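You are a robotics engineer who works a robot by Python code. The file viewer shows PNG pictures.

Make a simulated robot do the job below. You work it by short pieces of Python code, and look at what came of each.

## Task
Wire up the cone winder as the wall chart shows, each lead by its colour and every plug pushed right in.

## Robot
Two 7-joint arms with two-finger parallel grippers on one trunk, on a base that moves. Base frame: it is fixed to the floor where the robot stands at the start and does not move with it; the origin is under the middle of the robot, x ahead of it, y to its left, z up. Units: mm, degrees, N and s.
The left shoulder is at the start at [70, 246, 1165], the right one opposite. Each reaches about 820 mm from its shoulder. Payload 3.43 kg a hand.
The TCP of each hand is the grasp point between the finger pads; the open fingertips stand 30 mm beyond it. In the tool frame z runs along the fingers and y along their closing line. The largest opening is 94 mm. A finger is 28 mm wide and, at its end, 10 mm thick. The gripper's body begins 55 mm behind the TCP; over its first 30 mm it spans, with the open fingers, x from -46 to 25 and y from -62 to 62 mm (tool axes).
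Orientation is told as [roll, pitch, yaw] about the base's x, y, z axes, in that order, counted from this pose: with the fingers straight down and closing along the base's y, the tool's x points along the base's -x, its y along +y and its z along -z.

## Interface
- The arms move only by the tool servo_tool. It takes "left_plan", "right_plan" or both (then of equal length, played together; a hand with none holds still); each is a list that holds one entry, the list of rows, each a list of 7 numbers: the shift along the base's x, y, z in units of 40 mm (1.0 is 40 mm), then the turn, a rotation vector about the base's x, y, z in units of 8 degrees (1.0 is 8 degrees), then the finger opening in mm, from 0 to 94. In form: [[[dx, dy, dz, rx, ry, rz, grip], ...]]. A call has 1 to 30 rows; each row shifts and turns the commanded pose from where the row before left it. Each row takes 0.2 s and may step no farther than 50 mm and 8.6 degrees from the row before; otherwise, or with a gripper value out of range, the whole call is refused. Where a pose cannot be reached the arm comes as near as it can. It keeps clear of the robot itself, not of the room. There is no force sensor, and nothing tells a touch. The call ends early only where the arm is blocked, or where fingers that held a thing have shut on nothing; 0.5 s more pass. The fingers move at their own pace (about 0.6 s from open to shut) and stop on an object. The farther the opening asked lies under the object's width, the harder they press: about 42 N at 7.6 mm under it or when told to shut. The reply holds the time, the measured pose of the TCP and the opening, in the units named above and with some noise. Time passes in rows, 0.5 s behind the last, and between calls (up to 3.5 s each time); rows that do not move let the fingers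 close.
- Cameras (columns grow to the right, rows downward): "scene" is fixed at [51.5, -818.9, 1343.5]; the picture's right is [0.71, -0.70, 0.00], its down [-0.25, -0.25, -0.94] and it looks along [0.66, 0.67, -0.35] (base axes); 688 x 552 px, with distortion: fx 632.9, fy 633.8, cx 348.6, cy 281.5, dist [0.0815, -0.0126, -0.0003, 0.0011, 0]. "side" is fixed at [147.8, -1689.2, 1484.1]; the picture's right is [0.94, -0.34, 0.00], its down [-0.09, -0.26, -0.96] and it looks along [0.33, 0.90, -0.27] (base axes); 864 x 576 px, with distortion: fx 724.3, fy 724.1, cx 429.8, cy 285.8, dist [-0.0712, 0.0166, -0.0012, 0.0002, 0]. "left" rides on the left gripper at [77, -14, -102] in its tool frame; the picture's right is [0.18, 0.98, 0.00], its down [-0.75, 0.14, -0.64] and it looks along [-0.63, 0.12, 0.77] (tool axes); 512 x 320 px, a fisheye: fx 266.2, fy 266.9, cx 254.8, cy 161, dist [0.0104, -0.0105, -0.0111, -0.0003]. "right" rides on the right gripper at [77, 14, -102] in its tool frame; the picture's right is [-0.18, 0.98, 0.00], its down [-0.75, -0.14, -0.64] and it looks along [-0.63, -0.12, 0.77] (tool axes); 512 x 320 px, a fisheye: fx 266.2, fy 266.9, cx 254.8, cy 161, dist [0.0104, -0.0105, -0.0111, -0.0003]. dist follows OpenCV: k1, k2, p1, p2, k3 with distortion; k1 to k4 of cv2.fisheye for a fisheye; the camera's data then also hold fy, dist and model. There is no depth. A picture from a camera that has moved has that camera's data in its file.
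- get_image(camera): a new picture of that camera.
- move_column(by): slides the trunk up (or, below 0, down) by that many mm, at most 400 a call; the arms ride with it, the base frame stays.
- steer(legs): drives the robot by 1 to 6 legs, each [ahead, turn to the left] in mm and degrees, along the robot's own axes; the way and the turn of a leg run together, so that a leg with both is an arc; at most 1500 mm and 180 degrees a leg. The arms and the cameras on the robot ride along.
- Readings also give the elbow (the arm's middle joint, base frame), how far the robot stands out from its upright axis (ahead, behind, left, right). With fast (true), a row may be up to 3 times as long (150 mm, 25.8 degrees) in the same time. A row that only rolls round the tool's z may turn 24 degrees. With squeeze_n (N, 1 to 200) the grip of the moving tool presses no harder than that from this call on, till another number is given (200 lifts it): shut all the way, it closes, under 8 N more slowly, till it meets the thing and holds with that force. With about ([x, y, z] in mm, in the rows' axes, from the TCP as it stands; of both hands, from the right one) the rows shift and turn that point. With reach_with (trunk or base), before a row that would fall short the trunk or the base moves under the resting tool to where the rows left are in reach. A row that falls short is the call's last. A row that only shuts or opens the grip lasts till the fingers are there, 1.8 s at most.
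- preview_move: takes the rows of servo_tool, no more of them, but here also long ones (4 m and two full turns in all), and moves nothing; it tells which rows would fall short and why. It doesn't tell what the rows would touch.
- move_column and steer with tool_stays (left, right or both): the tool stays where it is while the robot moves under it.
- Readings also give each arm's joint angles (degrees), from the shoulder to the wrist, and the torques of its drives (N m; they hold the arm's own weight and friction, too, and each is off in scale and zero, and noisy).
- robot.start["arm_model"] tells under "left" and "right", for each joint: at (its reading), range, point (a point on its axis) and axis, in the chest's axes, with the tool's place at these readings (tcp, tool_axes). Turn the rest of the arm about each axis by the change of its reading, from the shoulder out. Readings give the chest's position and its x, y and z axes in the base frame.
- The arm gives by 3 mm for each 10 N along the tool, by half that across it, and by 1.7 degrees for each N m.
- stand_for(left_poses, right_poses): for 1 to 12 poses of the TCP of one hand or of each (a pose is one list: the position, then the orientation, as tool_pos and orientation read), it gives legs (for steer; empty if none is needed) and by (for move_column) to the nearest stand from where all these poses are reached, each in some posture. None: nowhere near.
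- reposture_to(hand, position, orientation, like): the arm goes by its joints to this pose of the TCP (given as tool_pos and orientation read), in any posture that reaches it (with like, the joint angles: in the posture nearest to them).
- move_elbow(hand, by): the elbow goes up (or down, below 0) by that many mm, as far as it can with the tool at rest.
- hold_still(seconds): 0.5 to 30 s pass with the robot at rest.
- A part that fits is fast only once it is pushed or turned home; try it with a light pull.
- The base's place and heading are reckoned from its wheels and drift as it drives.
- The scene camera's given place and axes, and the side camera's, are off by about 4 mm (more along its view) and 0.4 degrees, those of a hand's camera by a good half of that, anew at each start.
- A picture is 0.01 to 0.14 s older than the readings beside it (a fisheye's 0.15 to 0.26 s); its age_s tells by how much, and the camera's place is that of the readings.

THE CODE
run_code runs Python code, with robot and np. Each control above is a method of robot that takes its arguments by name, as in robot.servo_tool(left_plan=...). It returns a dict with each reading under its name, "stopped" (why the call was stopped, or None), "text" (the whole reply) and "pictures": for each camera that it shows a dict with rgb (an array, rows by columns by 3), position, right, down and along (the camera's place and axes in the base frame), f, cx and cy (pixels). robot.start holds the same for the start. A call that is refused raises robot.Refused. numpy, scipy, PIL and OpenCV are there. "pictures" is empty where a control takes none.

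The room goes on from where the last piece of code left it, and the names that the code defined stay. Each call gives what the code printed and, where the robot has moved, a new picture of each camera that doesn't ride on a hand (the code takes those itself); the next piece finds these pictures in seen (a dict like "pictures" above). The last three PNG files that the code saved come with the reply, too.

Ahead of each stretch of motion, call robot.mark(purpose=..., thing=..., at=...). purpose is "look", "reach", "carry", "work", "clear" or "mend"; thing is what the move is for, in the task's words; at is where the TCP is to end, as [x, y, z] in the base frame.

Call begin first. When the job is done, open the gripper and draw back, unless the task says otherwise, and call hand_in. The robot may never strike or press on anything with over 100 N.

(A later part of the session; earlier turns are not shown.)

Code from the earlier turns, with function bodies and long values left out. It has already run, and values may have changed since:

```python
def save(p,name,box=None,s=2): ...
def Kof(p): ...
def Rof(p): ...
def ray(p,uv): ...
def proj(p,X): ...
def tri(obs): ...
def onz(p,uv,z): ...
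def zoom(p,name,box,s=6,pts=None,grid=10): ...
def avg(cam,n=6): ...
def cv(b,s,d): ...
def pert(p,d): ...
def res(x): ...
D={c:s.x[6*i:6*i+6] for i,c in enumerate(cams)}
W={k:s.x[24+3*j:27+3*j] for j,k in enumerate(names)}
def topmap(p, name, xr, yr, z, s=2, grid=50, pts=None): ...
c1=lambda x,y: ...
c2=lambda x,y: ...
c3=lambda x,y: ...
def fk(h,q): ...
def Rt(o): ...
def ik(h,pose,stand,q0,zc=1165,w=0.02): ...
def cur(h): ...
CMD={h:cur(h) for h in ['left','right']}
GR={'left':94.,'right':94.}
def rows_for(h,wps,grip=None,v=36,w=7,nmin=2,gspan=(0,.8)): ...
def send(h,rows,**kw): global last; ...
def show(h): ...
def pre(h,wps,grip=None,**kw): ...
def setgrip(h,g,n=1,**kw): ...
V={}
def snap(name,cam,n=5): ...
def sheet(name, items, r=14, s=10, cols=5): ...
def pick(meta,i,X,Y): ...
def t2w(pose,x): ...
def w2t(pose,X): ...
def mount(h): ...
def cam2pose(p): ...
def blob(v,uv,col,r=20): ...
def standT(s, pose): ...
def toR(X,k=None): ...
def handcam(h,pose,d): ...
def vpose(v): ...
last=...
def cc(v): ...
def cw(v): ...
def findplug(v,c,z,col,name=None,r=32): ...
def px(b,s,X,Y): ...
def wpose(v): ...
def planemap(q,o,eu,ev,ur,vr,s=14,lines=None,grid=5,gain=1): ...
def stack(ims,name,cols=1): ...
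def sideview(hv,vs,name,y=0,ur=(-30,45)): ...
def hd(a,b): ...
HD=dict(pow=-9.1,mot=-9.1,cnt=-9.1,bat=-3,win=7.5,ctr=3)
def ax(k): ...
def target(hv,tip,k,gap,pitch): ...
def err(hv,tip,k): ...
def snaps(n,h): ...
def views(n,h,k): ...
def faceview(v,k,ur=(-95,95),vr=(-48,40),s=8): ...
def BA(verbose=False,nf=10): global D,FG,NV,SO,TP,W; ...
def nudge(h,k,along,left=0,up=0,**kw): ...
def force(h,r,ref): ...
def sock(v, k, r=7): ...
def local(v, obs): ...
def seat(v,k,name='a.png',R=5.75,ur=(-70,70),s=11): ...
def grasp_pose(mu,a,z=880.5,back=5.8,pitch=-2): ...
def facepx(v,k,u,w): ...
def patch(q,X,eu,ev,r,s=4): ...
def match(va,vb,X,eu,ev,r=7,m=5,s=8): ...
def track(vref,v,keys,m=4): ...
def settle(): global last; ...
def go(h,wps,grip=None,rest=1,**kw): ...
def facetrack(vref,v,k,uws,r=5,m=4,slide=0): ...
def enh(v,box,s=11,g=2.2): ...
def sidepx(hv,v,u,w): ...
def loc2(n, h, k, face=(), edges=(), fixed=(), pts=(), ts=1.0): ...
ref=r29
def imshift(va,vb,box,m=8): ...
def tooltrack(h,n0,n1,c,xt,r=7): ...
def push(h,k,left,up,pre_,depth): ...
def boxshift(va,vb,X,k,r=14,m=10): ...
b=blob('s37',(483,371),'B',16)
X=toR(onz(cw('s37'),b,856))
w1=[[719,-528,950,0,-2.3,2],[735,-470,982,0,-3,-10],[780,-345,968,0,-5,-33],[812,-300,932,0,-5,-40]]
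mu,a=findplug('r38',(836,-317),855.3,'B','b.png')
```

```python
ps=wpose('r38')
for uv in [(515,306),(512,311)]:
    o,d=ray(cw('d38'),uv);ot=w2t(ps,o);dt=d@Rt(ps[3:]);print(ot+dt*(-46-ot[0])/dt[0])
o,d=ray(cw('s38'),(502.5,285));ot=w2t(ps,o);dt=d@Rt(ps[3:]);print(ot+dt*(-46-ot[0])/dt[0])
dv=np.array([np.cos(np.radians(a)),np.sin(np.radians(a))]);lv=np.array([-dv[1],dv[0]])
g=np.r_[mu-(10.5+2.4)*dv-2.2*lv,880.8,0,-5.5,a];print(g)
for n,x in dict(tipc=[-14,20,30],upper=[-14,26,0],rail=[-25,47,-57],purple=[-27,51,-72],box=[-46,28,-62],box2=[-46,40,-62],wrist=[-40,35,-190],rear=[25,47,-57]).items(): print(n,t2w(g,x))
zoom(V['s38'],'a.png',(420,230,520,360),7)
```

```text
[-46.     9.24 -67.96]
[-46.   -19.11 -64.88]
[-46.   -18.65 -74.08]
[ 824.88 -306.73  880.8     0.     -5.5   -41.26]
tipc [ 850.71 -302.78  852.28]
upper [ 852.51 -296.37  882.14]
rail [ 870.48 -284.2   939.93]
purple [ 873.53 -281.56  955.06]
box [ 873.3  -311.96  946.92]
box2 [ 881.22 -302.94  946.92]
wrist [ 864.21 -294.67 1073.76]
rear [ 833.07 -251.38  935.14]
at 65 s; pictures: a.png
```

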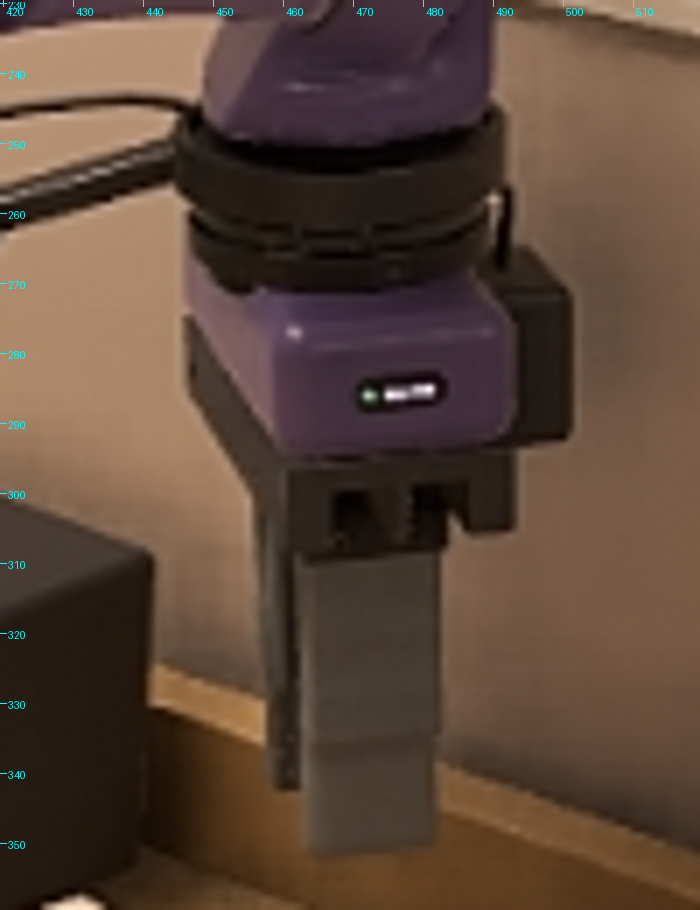

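```python
ref=last
robot.mark(purpose='reach',thing='blue lead, second plug',at=g[:3].tolist())
go('right',[g+[-2.5,1.8,14,0,0,0],g],19,v=13,gspan=(0,.4));print('F',force('right',last,ref))
snaps(39,'right')
zoom(V['r39'],'c.png',(180,50,340,180),7);zoom(V['s39'],'b.png',(430,330,520,400),10)
mu2,a2=findplug('r39',mu,855.3,'B');rel=w2t(CMD['right'],np.r_[mu2,855.3]);print('in tool',rel)
```

```text
right t 66.7 cmd [ 824.88 -306.73  880.8     0.     -5.5   -41.26] is [ 827.5 -308.   881.6   -0.2   -5.3  -41.3] open 20.3 
  q [93.7, 48.0, 60.5, 49.5, -51.5, -81.5, 79.1] tau [15.34, -0.51, 5.23, -2.64, -0.16, 0.0, -0.07] elbow [496.8, -338.3, 1167.8] chest [104.6, 13.8, 1165.9]
F [ 0.84 -1.31 -1.8 ]
plug [ 834.64 -318.2 ] heading -40.908925023705905 len 29.41277432465635 wid 12.183090511295642
in tool [-12.39  -2.19  26.81]
at 67 s; pictures: scene, side, c.png, b.png
```

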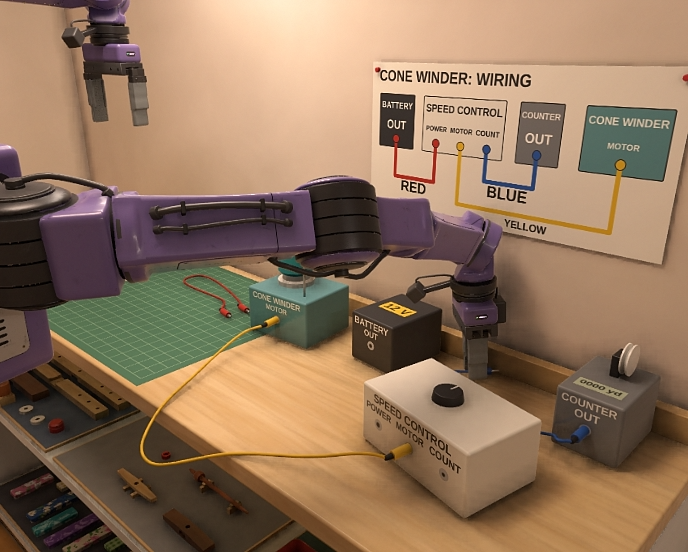

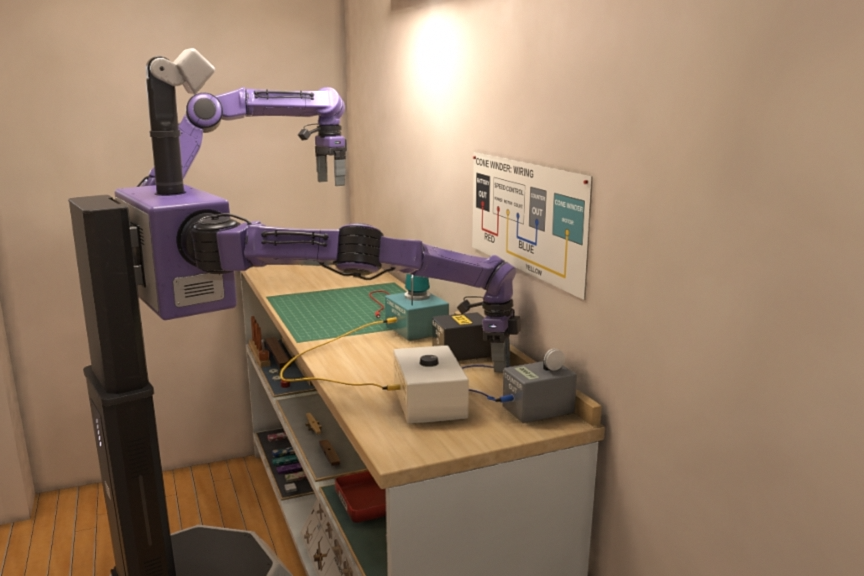

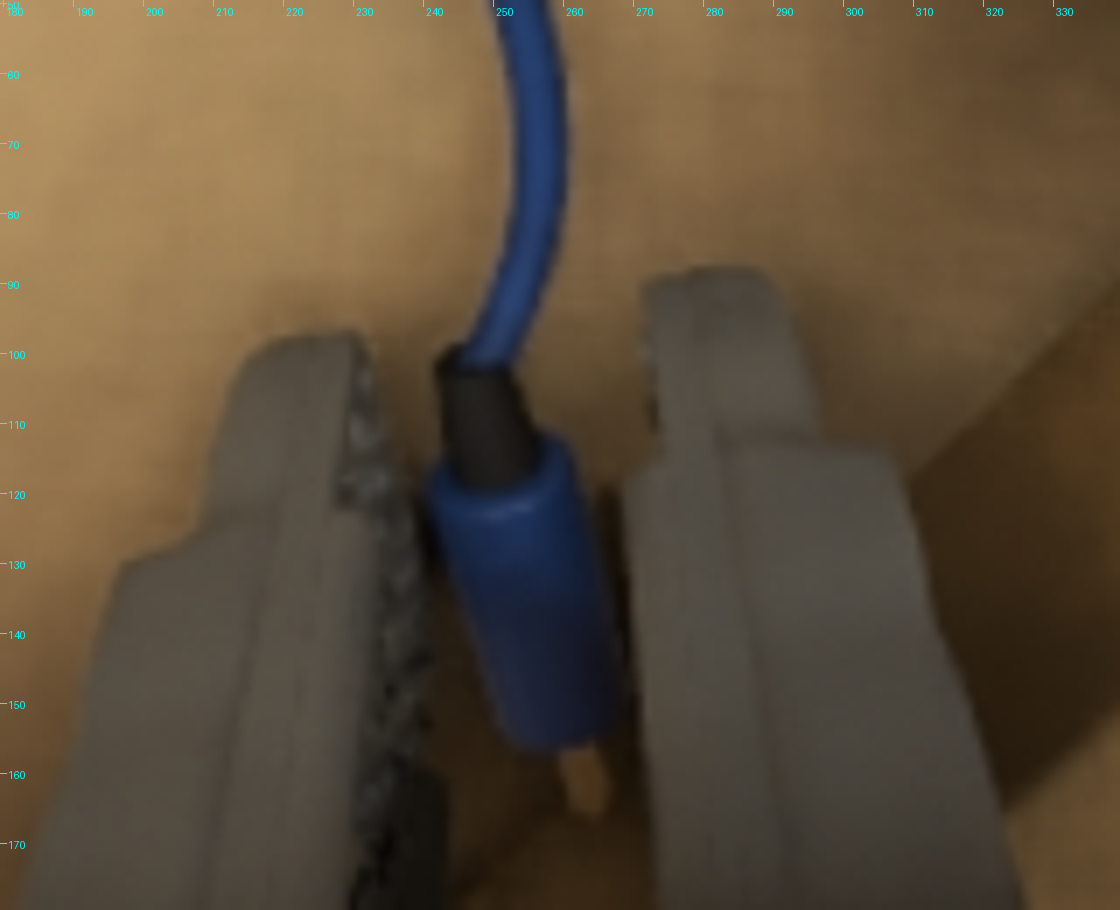

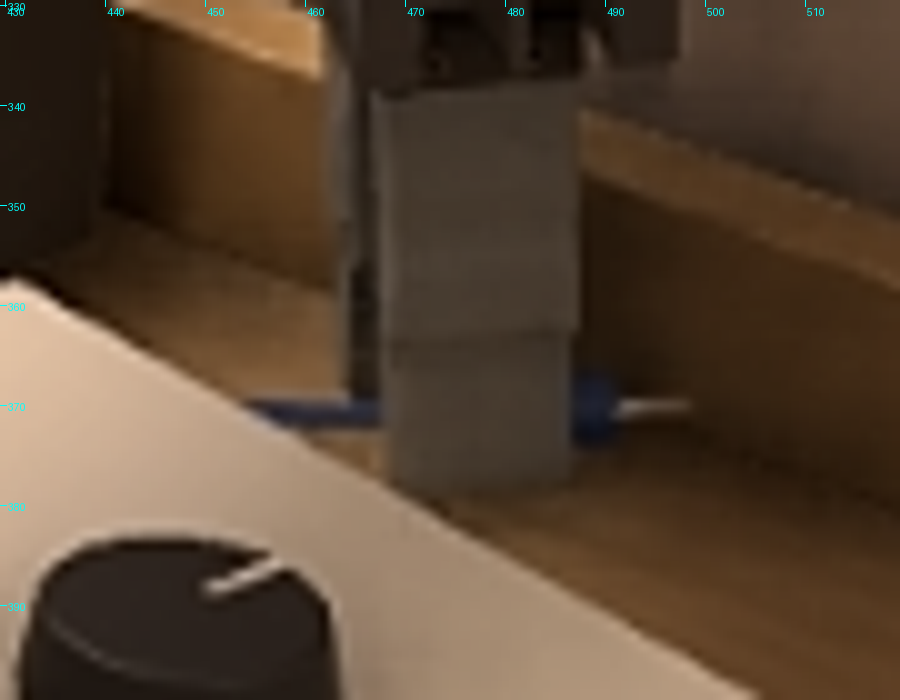

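```python
d=np.r_[2.2*dv-2.3*lv,-.5]
send('right',[[*map(float,d/40),0,0,0,19.],[0,0,0,0,0,0,0],[0,0,0,0,0,0,0]]);CMD['right'][:3]+=d;GR['right']=0;show('right');print(force('right',last,ref))
snaps(40,'right');zoom(V['r40'],'c.png',(180,50,340,180),7);sideview('r40',['s40'],'b.png')
```

```text
right t 67.6 cmd [ 825.02 -309.91  880.3     0.     -5.5   -41.26] is [ 827.8 -311.1  881.8   -0.1   -5.3  -41.3] open 10.8 
  q [93.7, 48.2, 60.5, 49.2, -51.2, -81.4, 78.5] tau [15.24, 0.83, 4.51, -3.05, -0.39, -0.07, -0.05] elbow [494.6, -341.4, 1164.3] chest [104.6, 14.1, 1165.9]
[ 1.19 -2.79 -2.5 ]
at 68 s; pictures: scene, side, c.png, b.png
```

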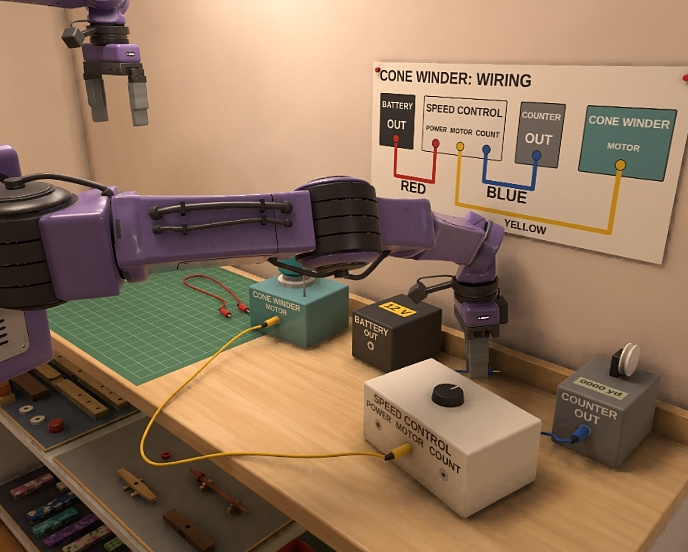

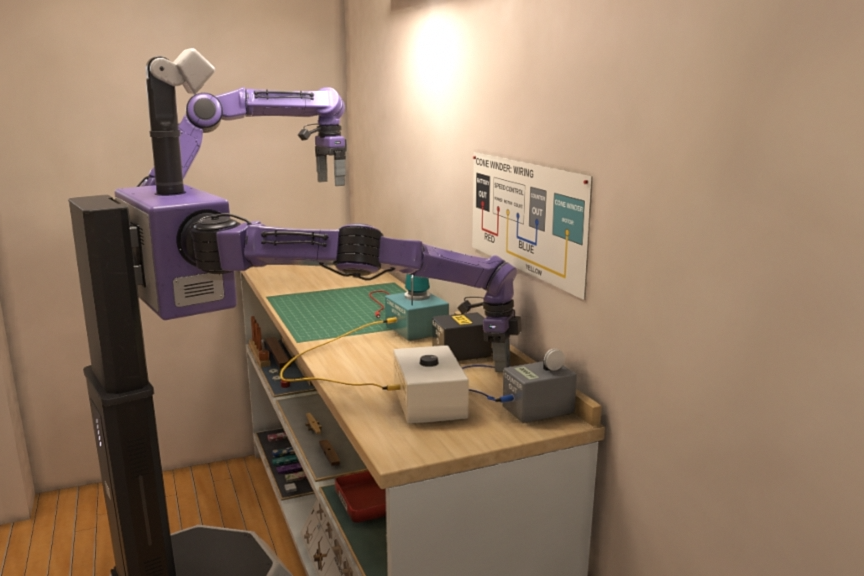

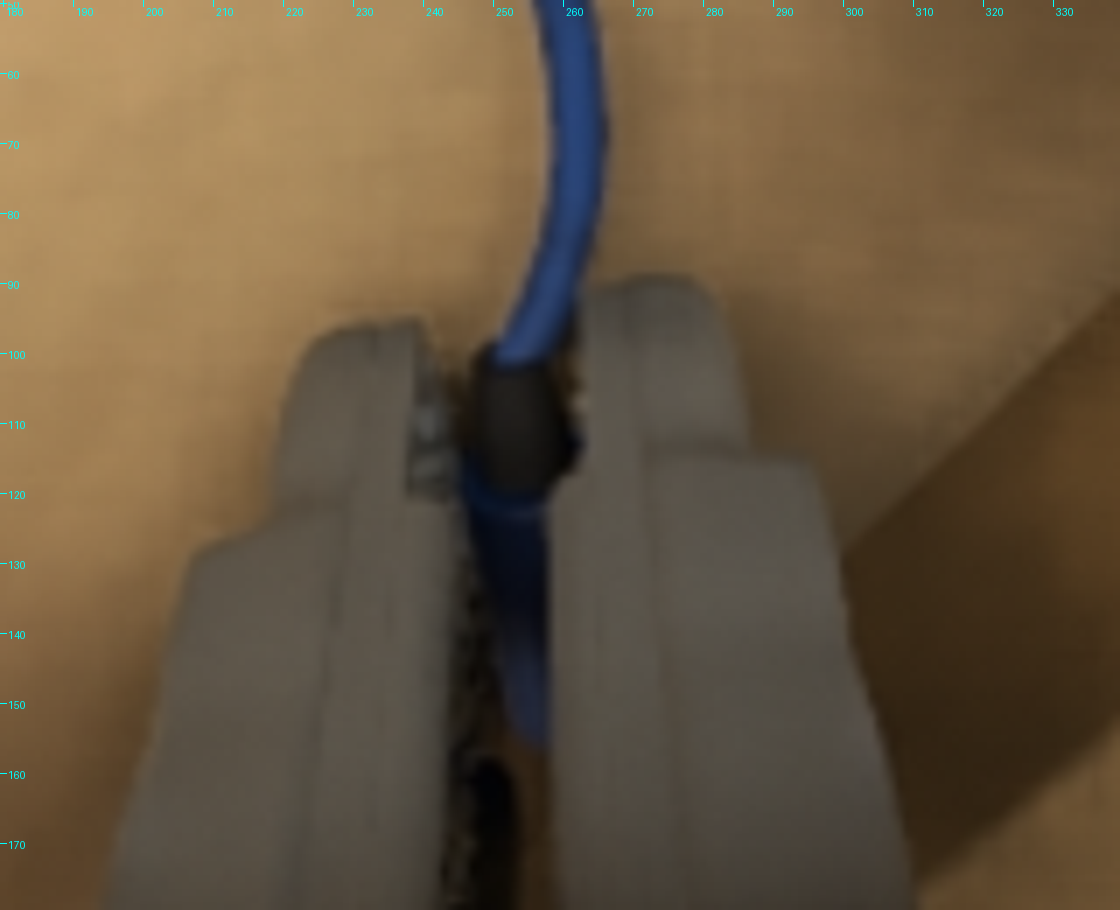

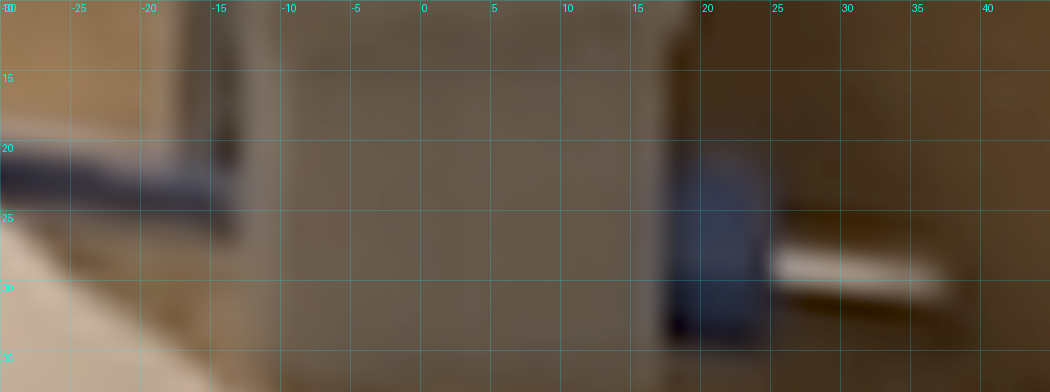

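```python
w1=[[812,-310,925,0,-5.5,-41],[770,-400,1070,0,-5.5,-30],[690,-520,1165,0,-5.5,-10],[610,-590,1160,0,-5.5,0]]
pre('right',w1+[[510,-580,1060,0,-5.5,0],[480,-490,930,0,-5.5,-25]])
robot.mark(purpose='carry',thing='blue plug to the speed control COUNT socket',at=[503,-456,917])
go('right',w1,v=30,rest=0)
snaps(41,'right');zoom(V['r41'],'a.png',(0,0,512,320),2,grid=20);zoom(V['d41'],'b.png',(370,230,610,450),4,grid=20)
```

```text
25 every row is in reach
right t 71.8 cmd [ 610.  -590.  1160.     0.    -5.5    0. ] is [ 612.5 -593.1 1158.5    0.2   -5.6    0. ] open 10.8 
  q [149.0, 92.3, 69.6, 65.3, -33.6, -164.4, 58.3] tau [5.52, -14.03, 6.27, 3.16, 0.1, 0.01, -0.01] elbow [330.7, -481.0, 1173.5] chest [104.7, 13.4, 1164.6]
at 73 s; pictures: scene, side, a.png, b.png
```

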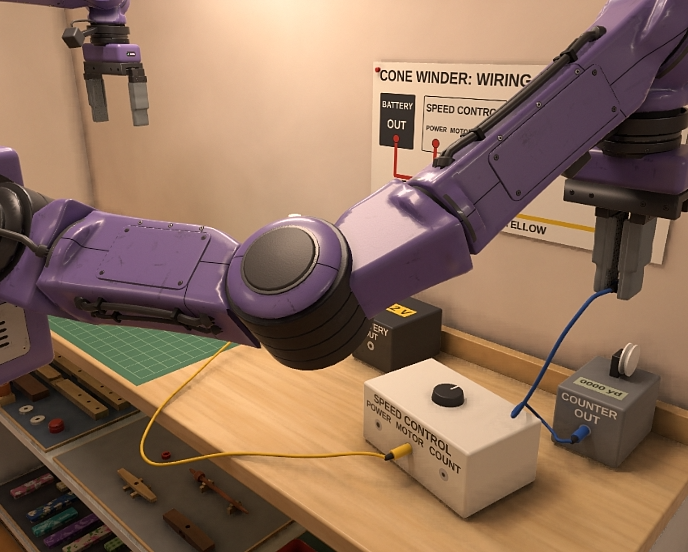

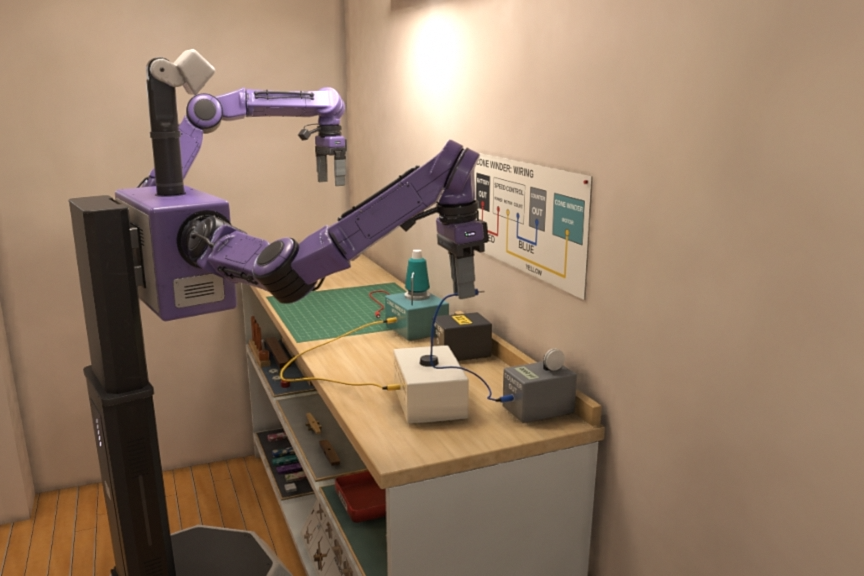

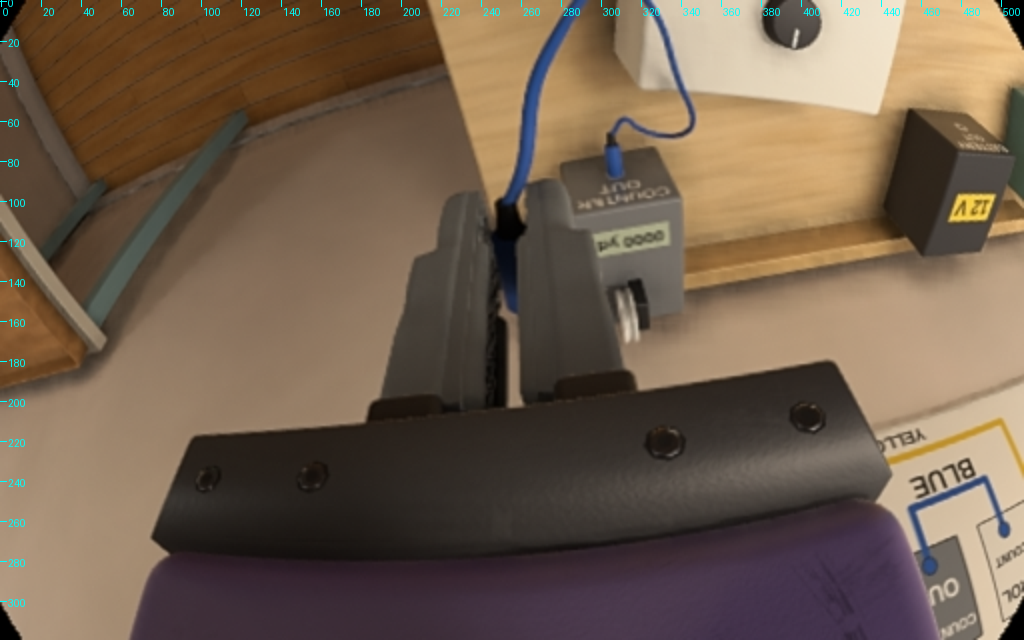

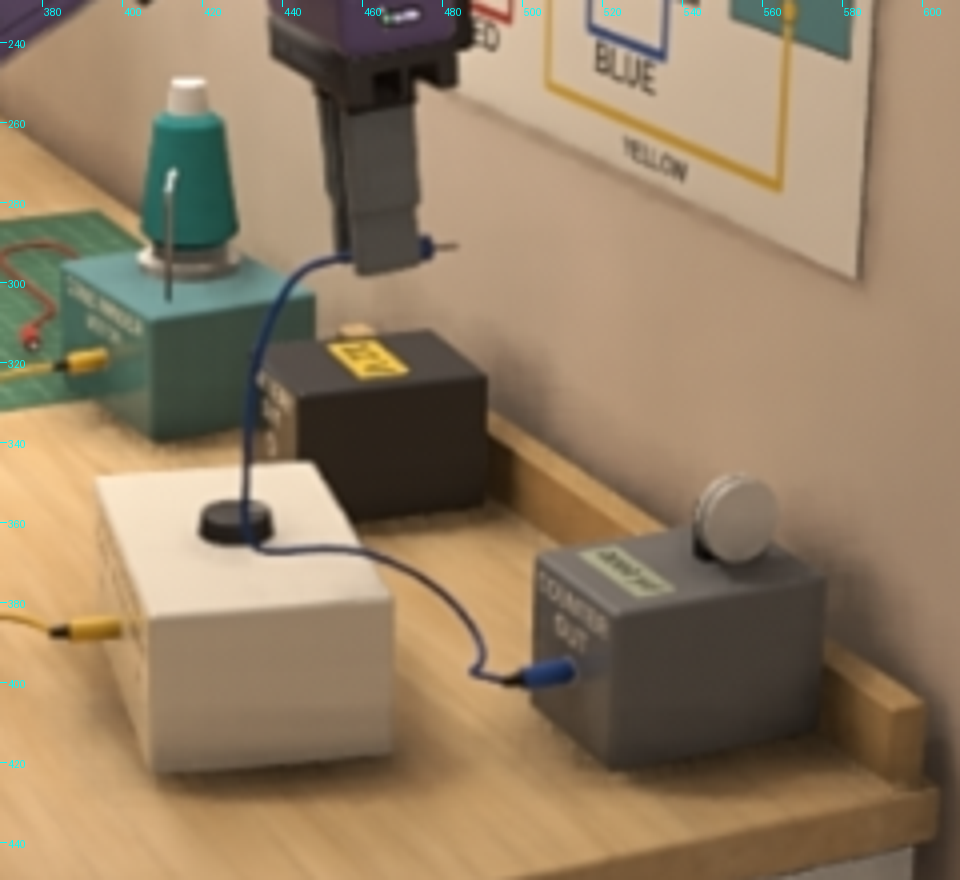

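```python
w1=[[520,-615,1065,0,-5.5,0],[468,-565,975,0,-5.5,-10],[488,-480,925,0,-5.5,-24]]
pre('right',w1)
go('right',w1,v=26,rest=2)
snaps(42,'right');views(42,'right','cnt');sideview('r42',['s42','d42'],'c.png')
```

```text
12 every row is in reach
right t 76.2 cmd [ 488.  -480.   925.     0.    -5.5  -24. ] is [ 489.8 -482.   923.7   -0.4   -5.7  -23.8] open 10.8 
  q [125.6, 137.7, 66.4, 121.0, -70.9, -123.7, 67.8] tau [-0.17, -6.19, 7.24, 3.25, 0.04, 0.06, -0.07] elbow [148.5, -453.6, 1042.0] chest [104.6, 13.5, 1165.1]
s (386, 442, 466, 506) 10
d (368, 378, 418, 418) 16
at 76 s; pictures: scene, side, a.png, b.png, c.png
```

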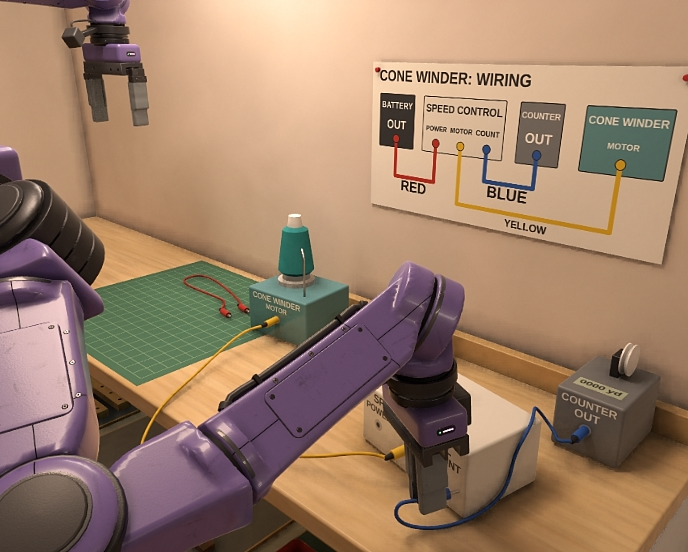

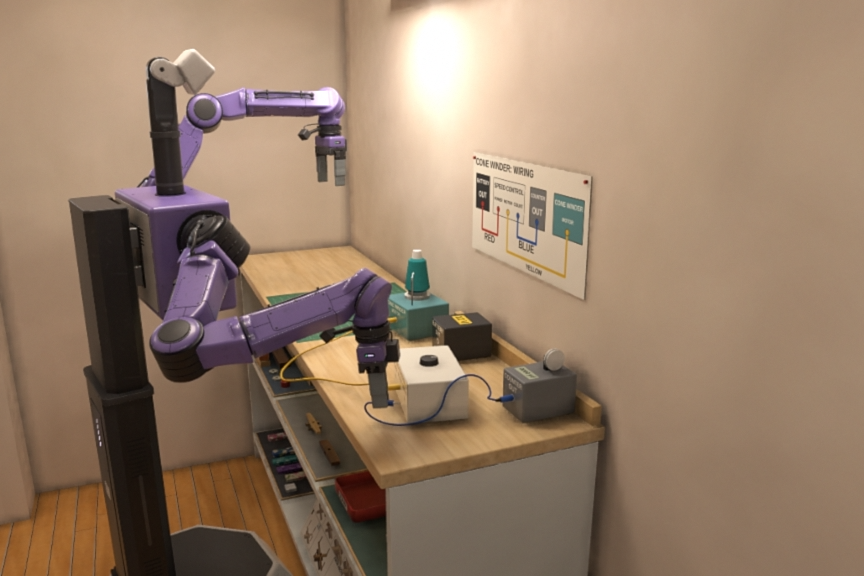

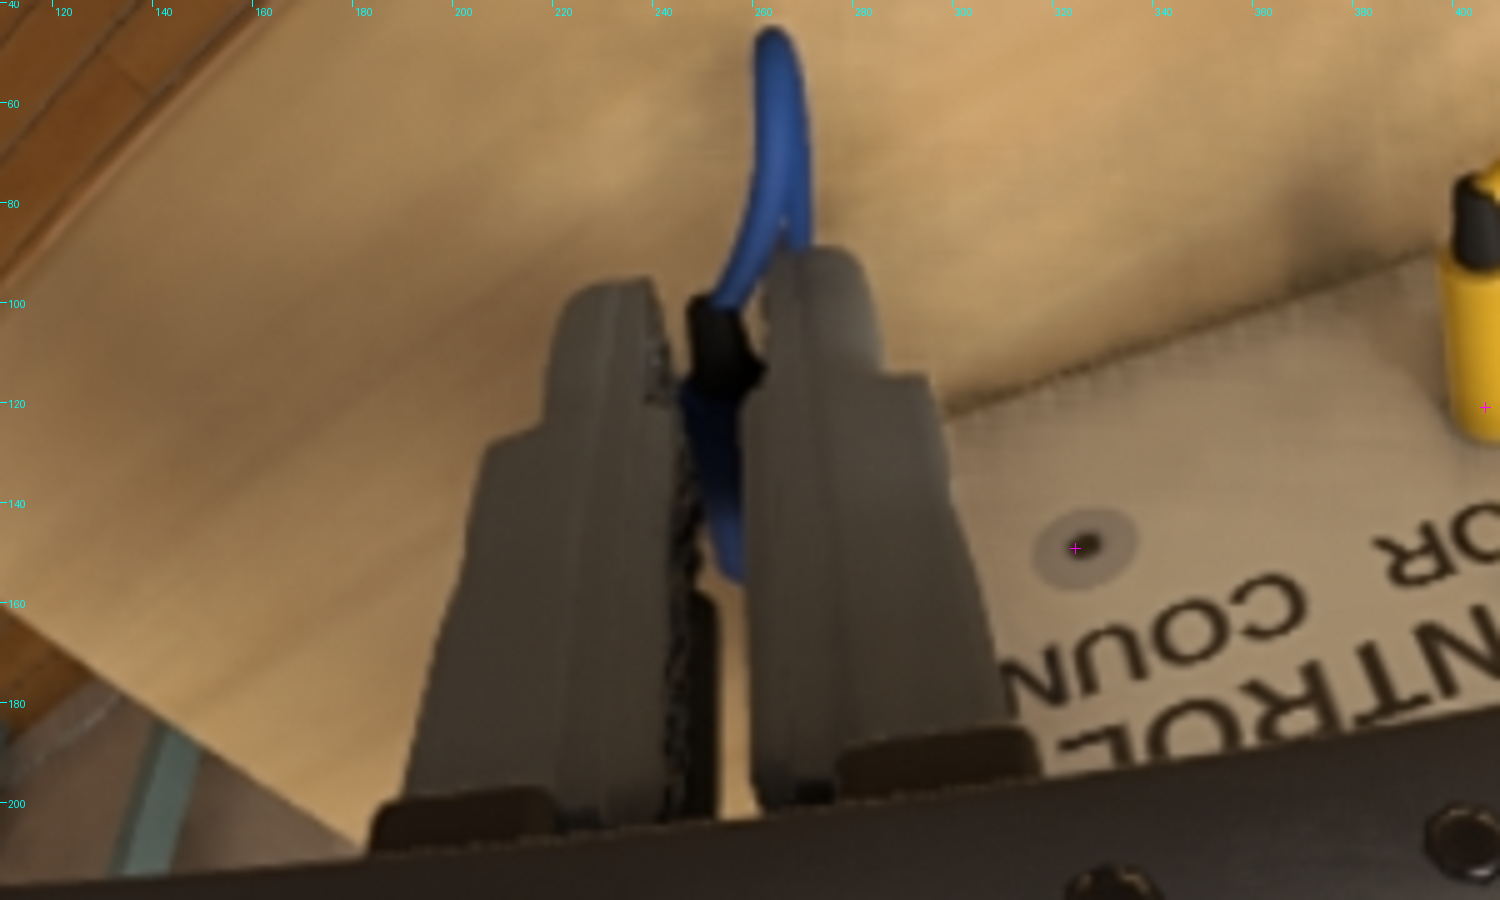

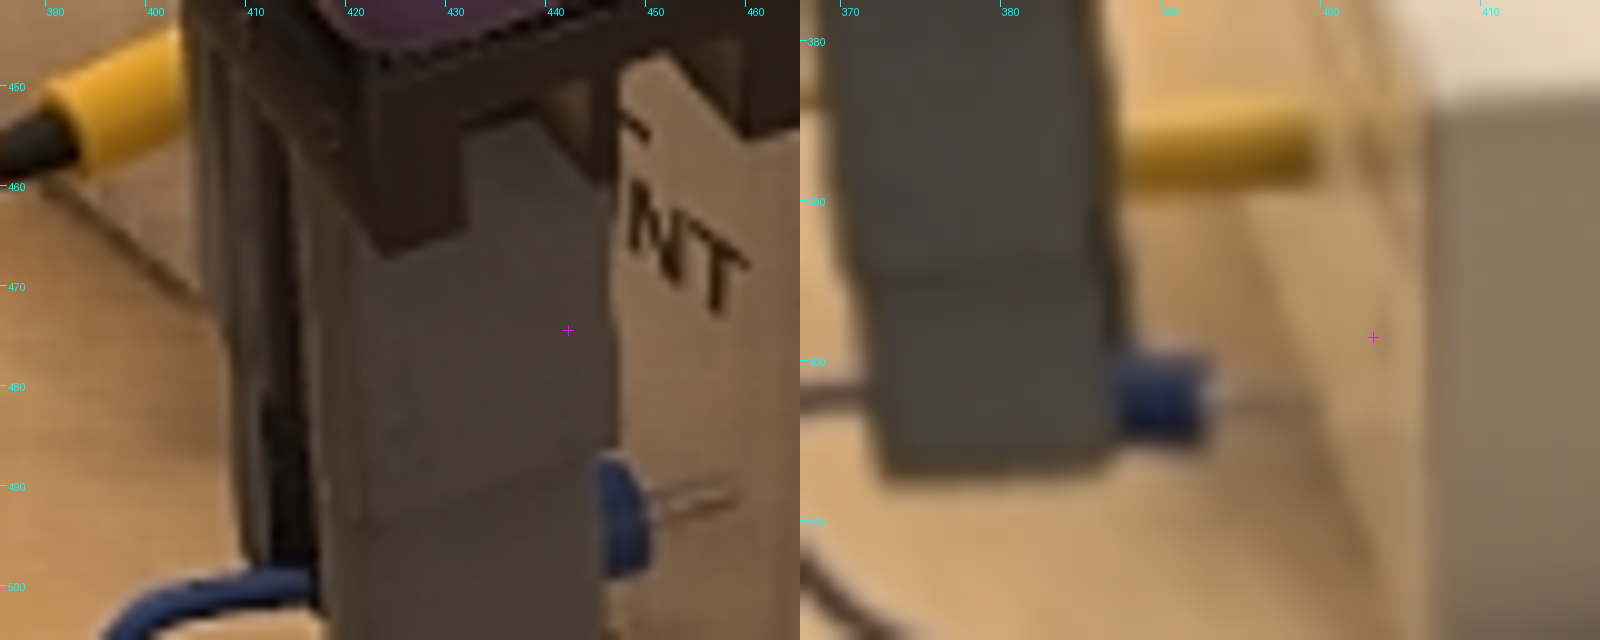

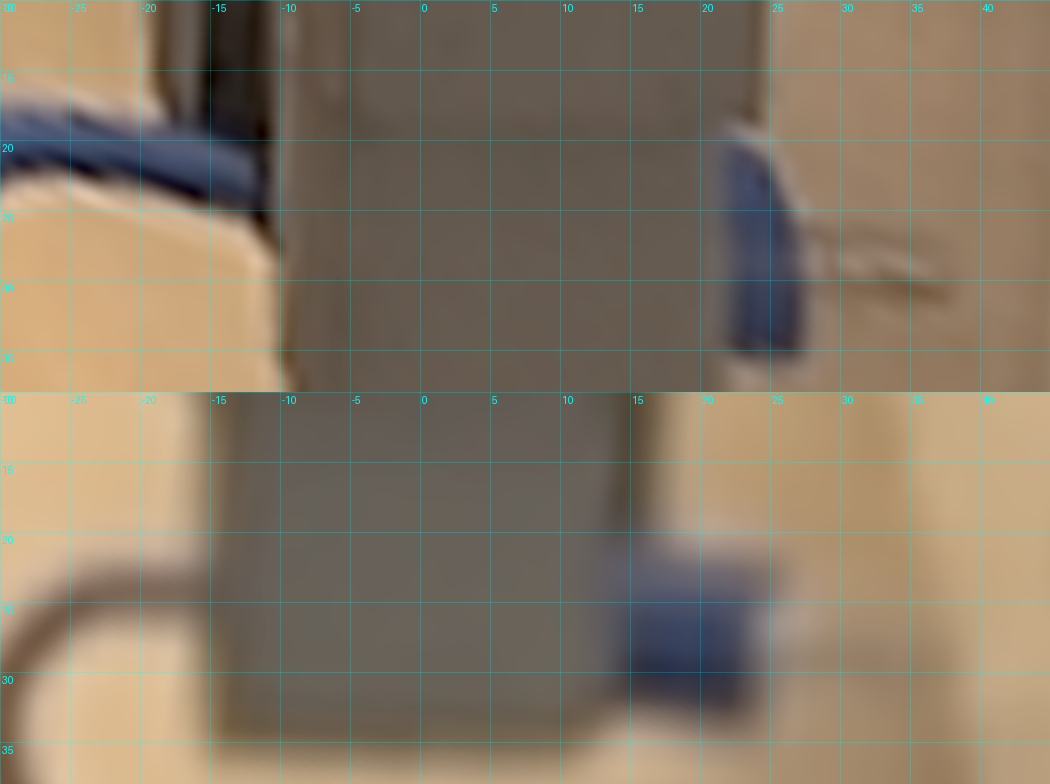

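```python
d1=boxshift('s0','s42',W['sFL'],'mot');d2=boxshift('s0','s41',W['sFR'],'mot');d3=boxshift('s0','s42',W['sBRb'],'mot')
SPD=ax('mot')[0]*1.4+ax('mot')[1]*.1
def moved():
    for k in ['pow','mot','cnt']: W[k+'2']=W[k]+SPD;HD[k+'2']=-8.9
moved()
bs=(386,442);bd=(368,378)
tips=[sidepx('r42','s42',37.6,29.3),sidepx('r42','d42',23.6,27.6)]
loc2(42,'right','cnt2',pts=[(W['cnt2'],px((110,40),5,1084.5,547.5))]*3,fixed=[('d',np.array([-13.6,-6.3,30]),px(bd,16,322,448),.8)])
ps=wpose('r42')
for c,uv in zip('sd',tips):
    o,d=ray(cw(c+'42'),uv);ot=w2t(ps,o);dt=d@Rt(ps[3:]);print(ot+dt*(-.1-ot[1])/dt[1])
o,d=ray(pert(mount('right'),D['right']),(251.5,100.8));print('tail ray',[o+d*(x-o[0])/d[0] for x in (10.5,11.3,12)])
stack([faceview('r42','cnt2',(-80,35)),faceview('s0','cnt',(-80,35))],'c.png',2);sideview('r42',['s42','d42'],'b.png')
```

```text
box shift (along,left) [  3.6 -10. ] 0.16
box shift (along,left) [1.4 0.2] 1.0
box shift (along,left) [1.6 0.2] 0.98
NV [ 0.45 -1.05  0.29 -0.01 -0.02 -0.03] res [-0.08  0.08 -0.08  0.08 -0.08  0.08 -0.51 -0.04]
[-36.24  -0.1   28.64]
[-22.88  -0.1   27.41]
tail ray [array([10.5 , -0.21, 26.74]), array([11.3 , -0.04, 25.15]), array([12.  ,  0.1 , 23.75])]
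at 76 s; pictures: c.png, b.png
```

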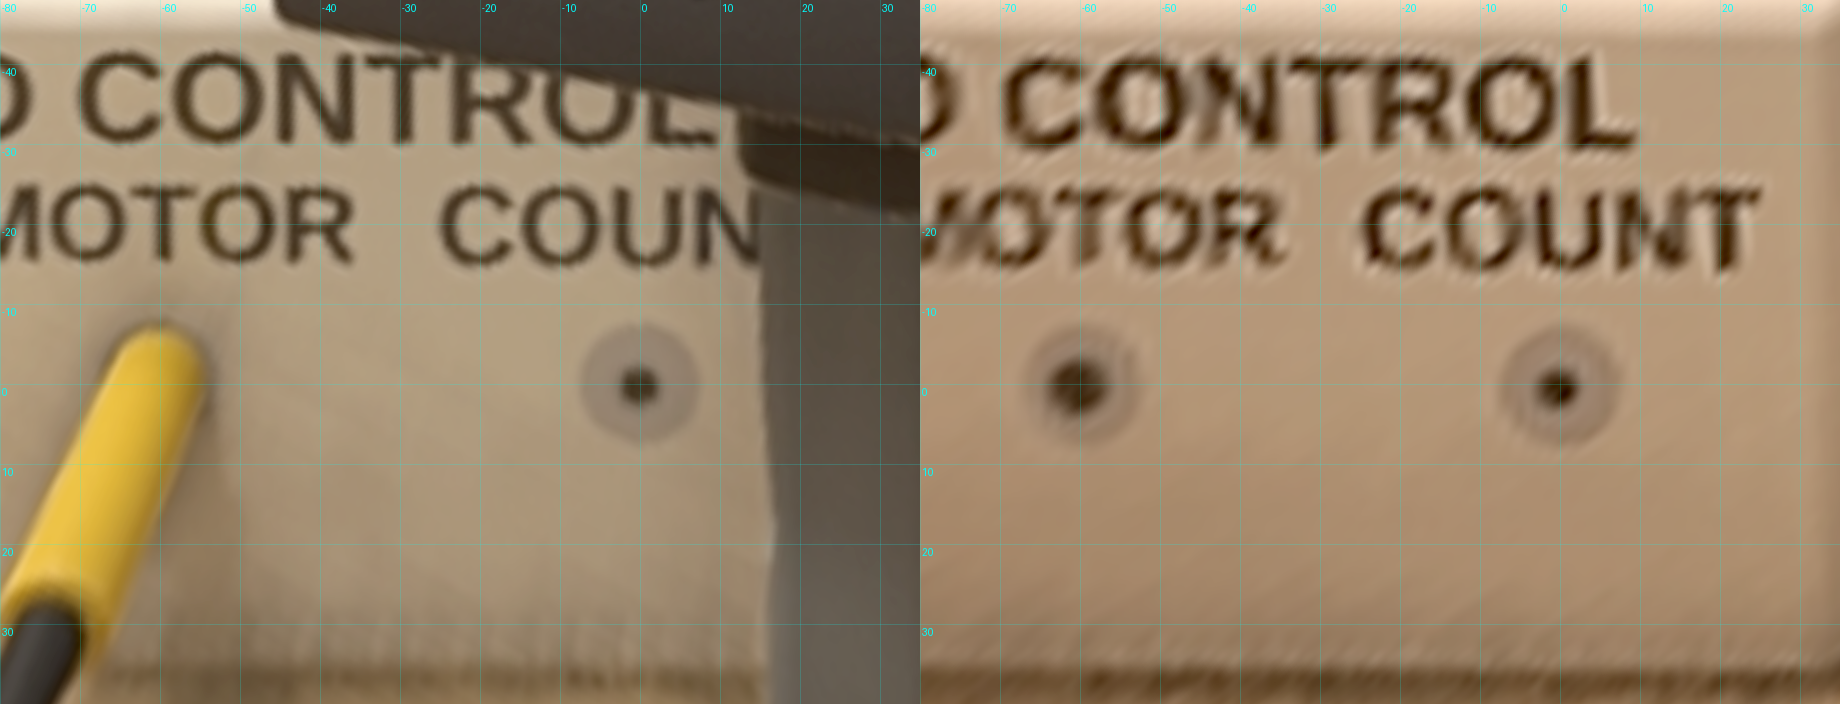

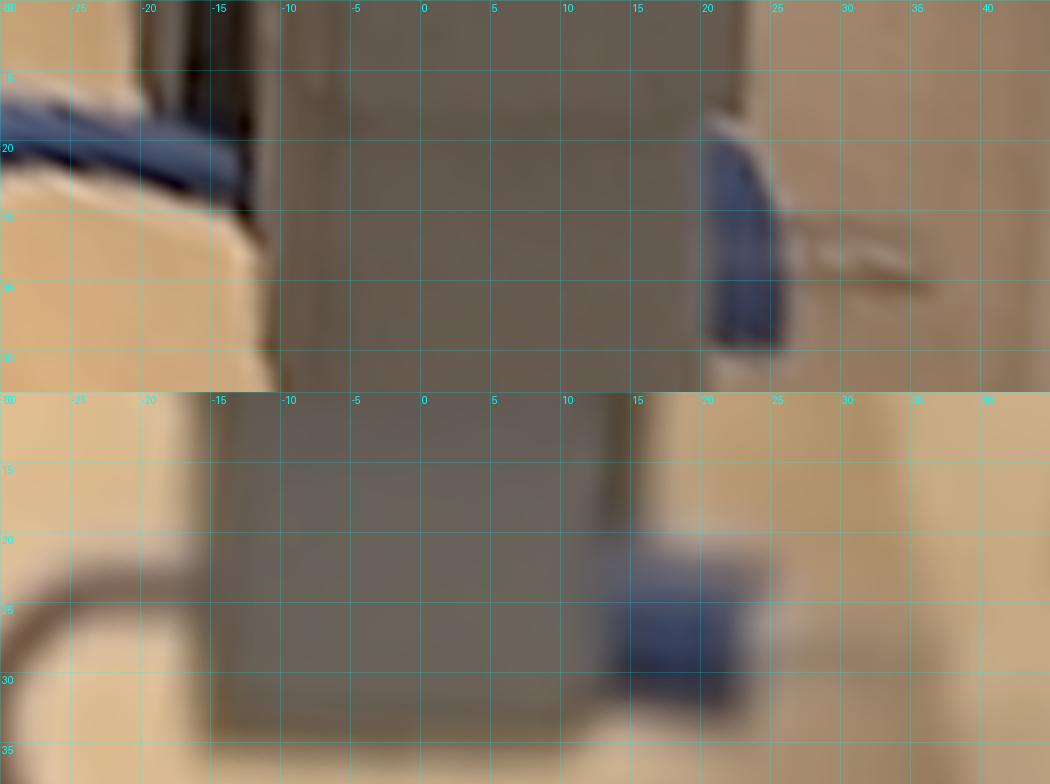

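```python
tip=np.array([-36.6,-.1,28.7])
t=target('r42',tip,'cnt2',3,-6.1);print(t)
mid=t.copy();mid[:3]+=-ax('cnt2')[0]*4-ax('cnt2')[1]*3+[0,0,1];mid[5]-=2
go('right',[mid,t],v=9,w=6,rest=2)
snaps(43,'right');views(43,'right','cnt2');err('r43',tip,'cnt2')
stack([faceview('r43','cnt2',(-80,35)),faceview('r42','cnt2',(-80,35))],'c.png',2)
```

```text
[ 502.42 -453.38  914.33    0.34   -5.89   -8.73]
right t 77.9 cmd [ 502.42 -453.38  914.33    0.34   -5.89   -8.73] is [ 505.5 -455.4  915.1    0.5   -5.8   -8.9] open 10.8 
  q [125.7, 135.9, 62.8, 122.3, -72.2, -119.2, 54.4] tau [-0.4, -7.12, 7.49, 3.57, 0.09, 0.07, 0.0] elbow [155.6, -457.2, 1040.9] chest [104.7, 13.5, 1164.5]
s (387, 442, 467, 506) 10
d (369, 378, 419, 418) 16
tip - socket (along, left, up) [-3.18  1.11  0.6 ] ori [ 0.43 -5.85 -9.1 ]
at 78 s; pictures: scene, side, a.png, b.png, c.png
```

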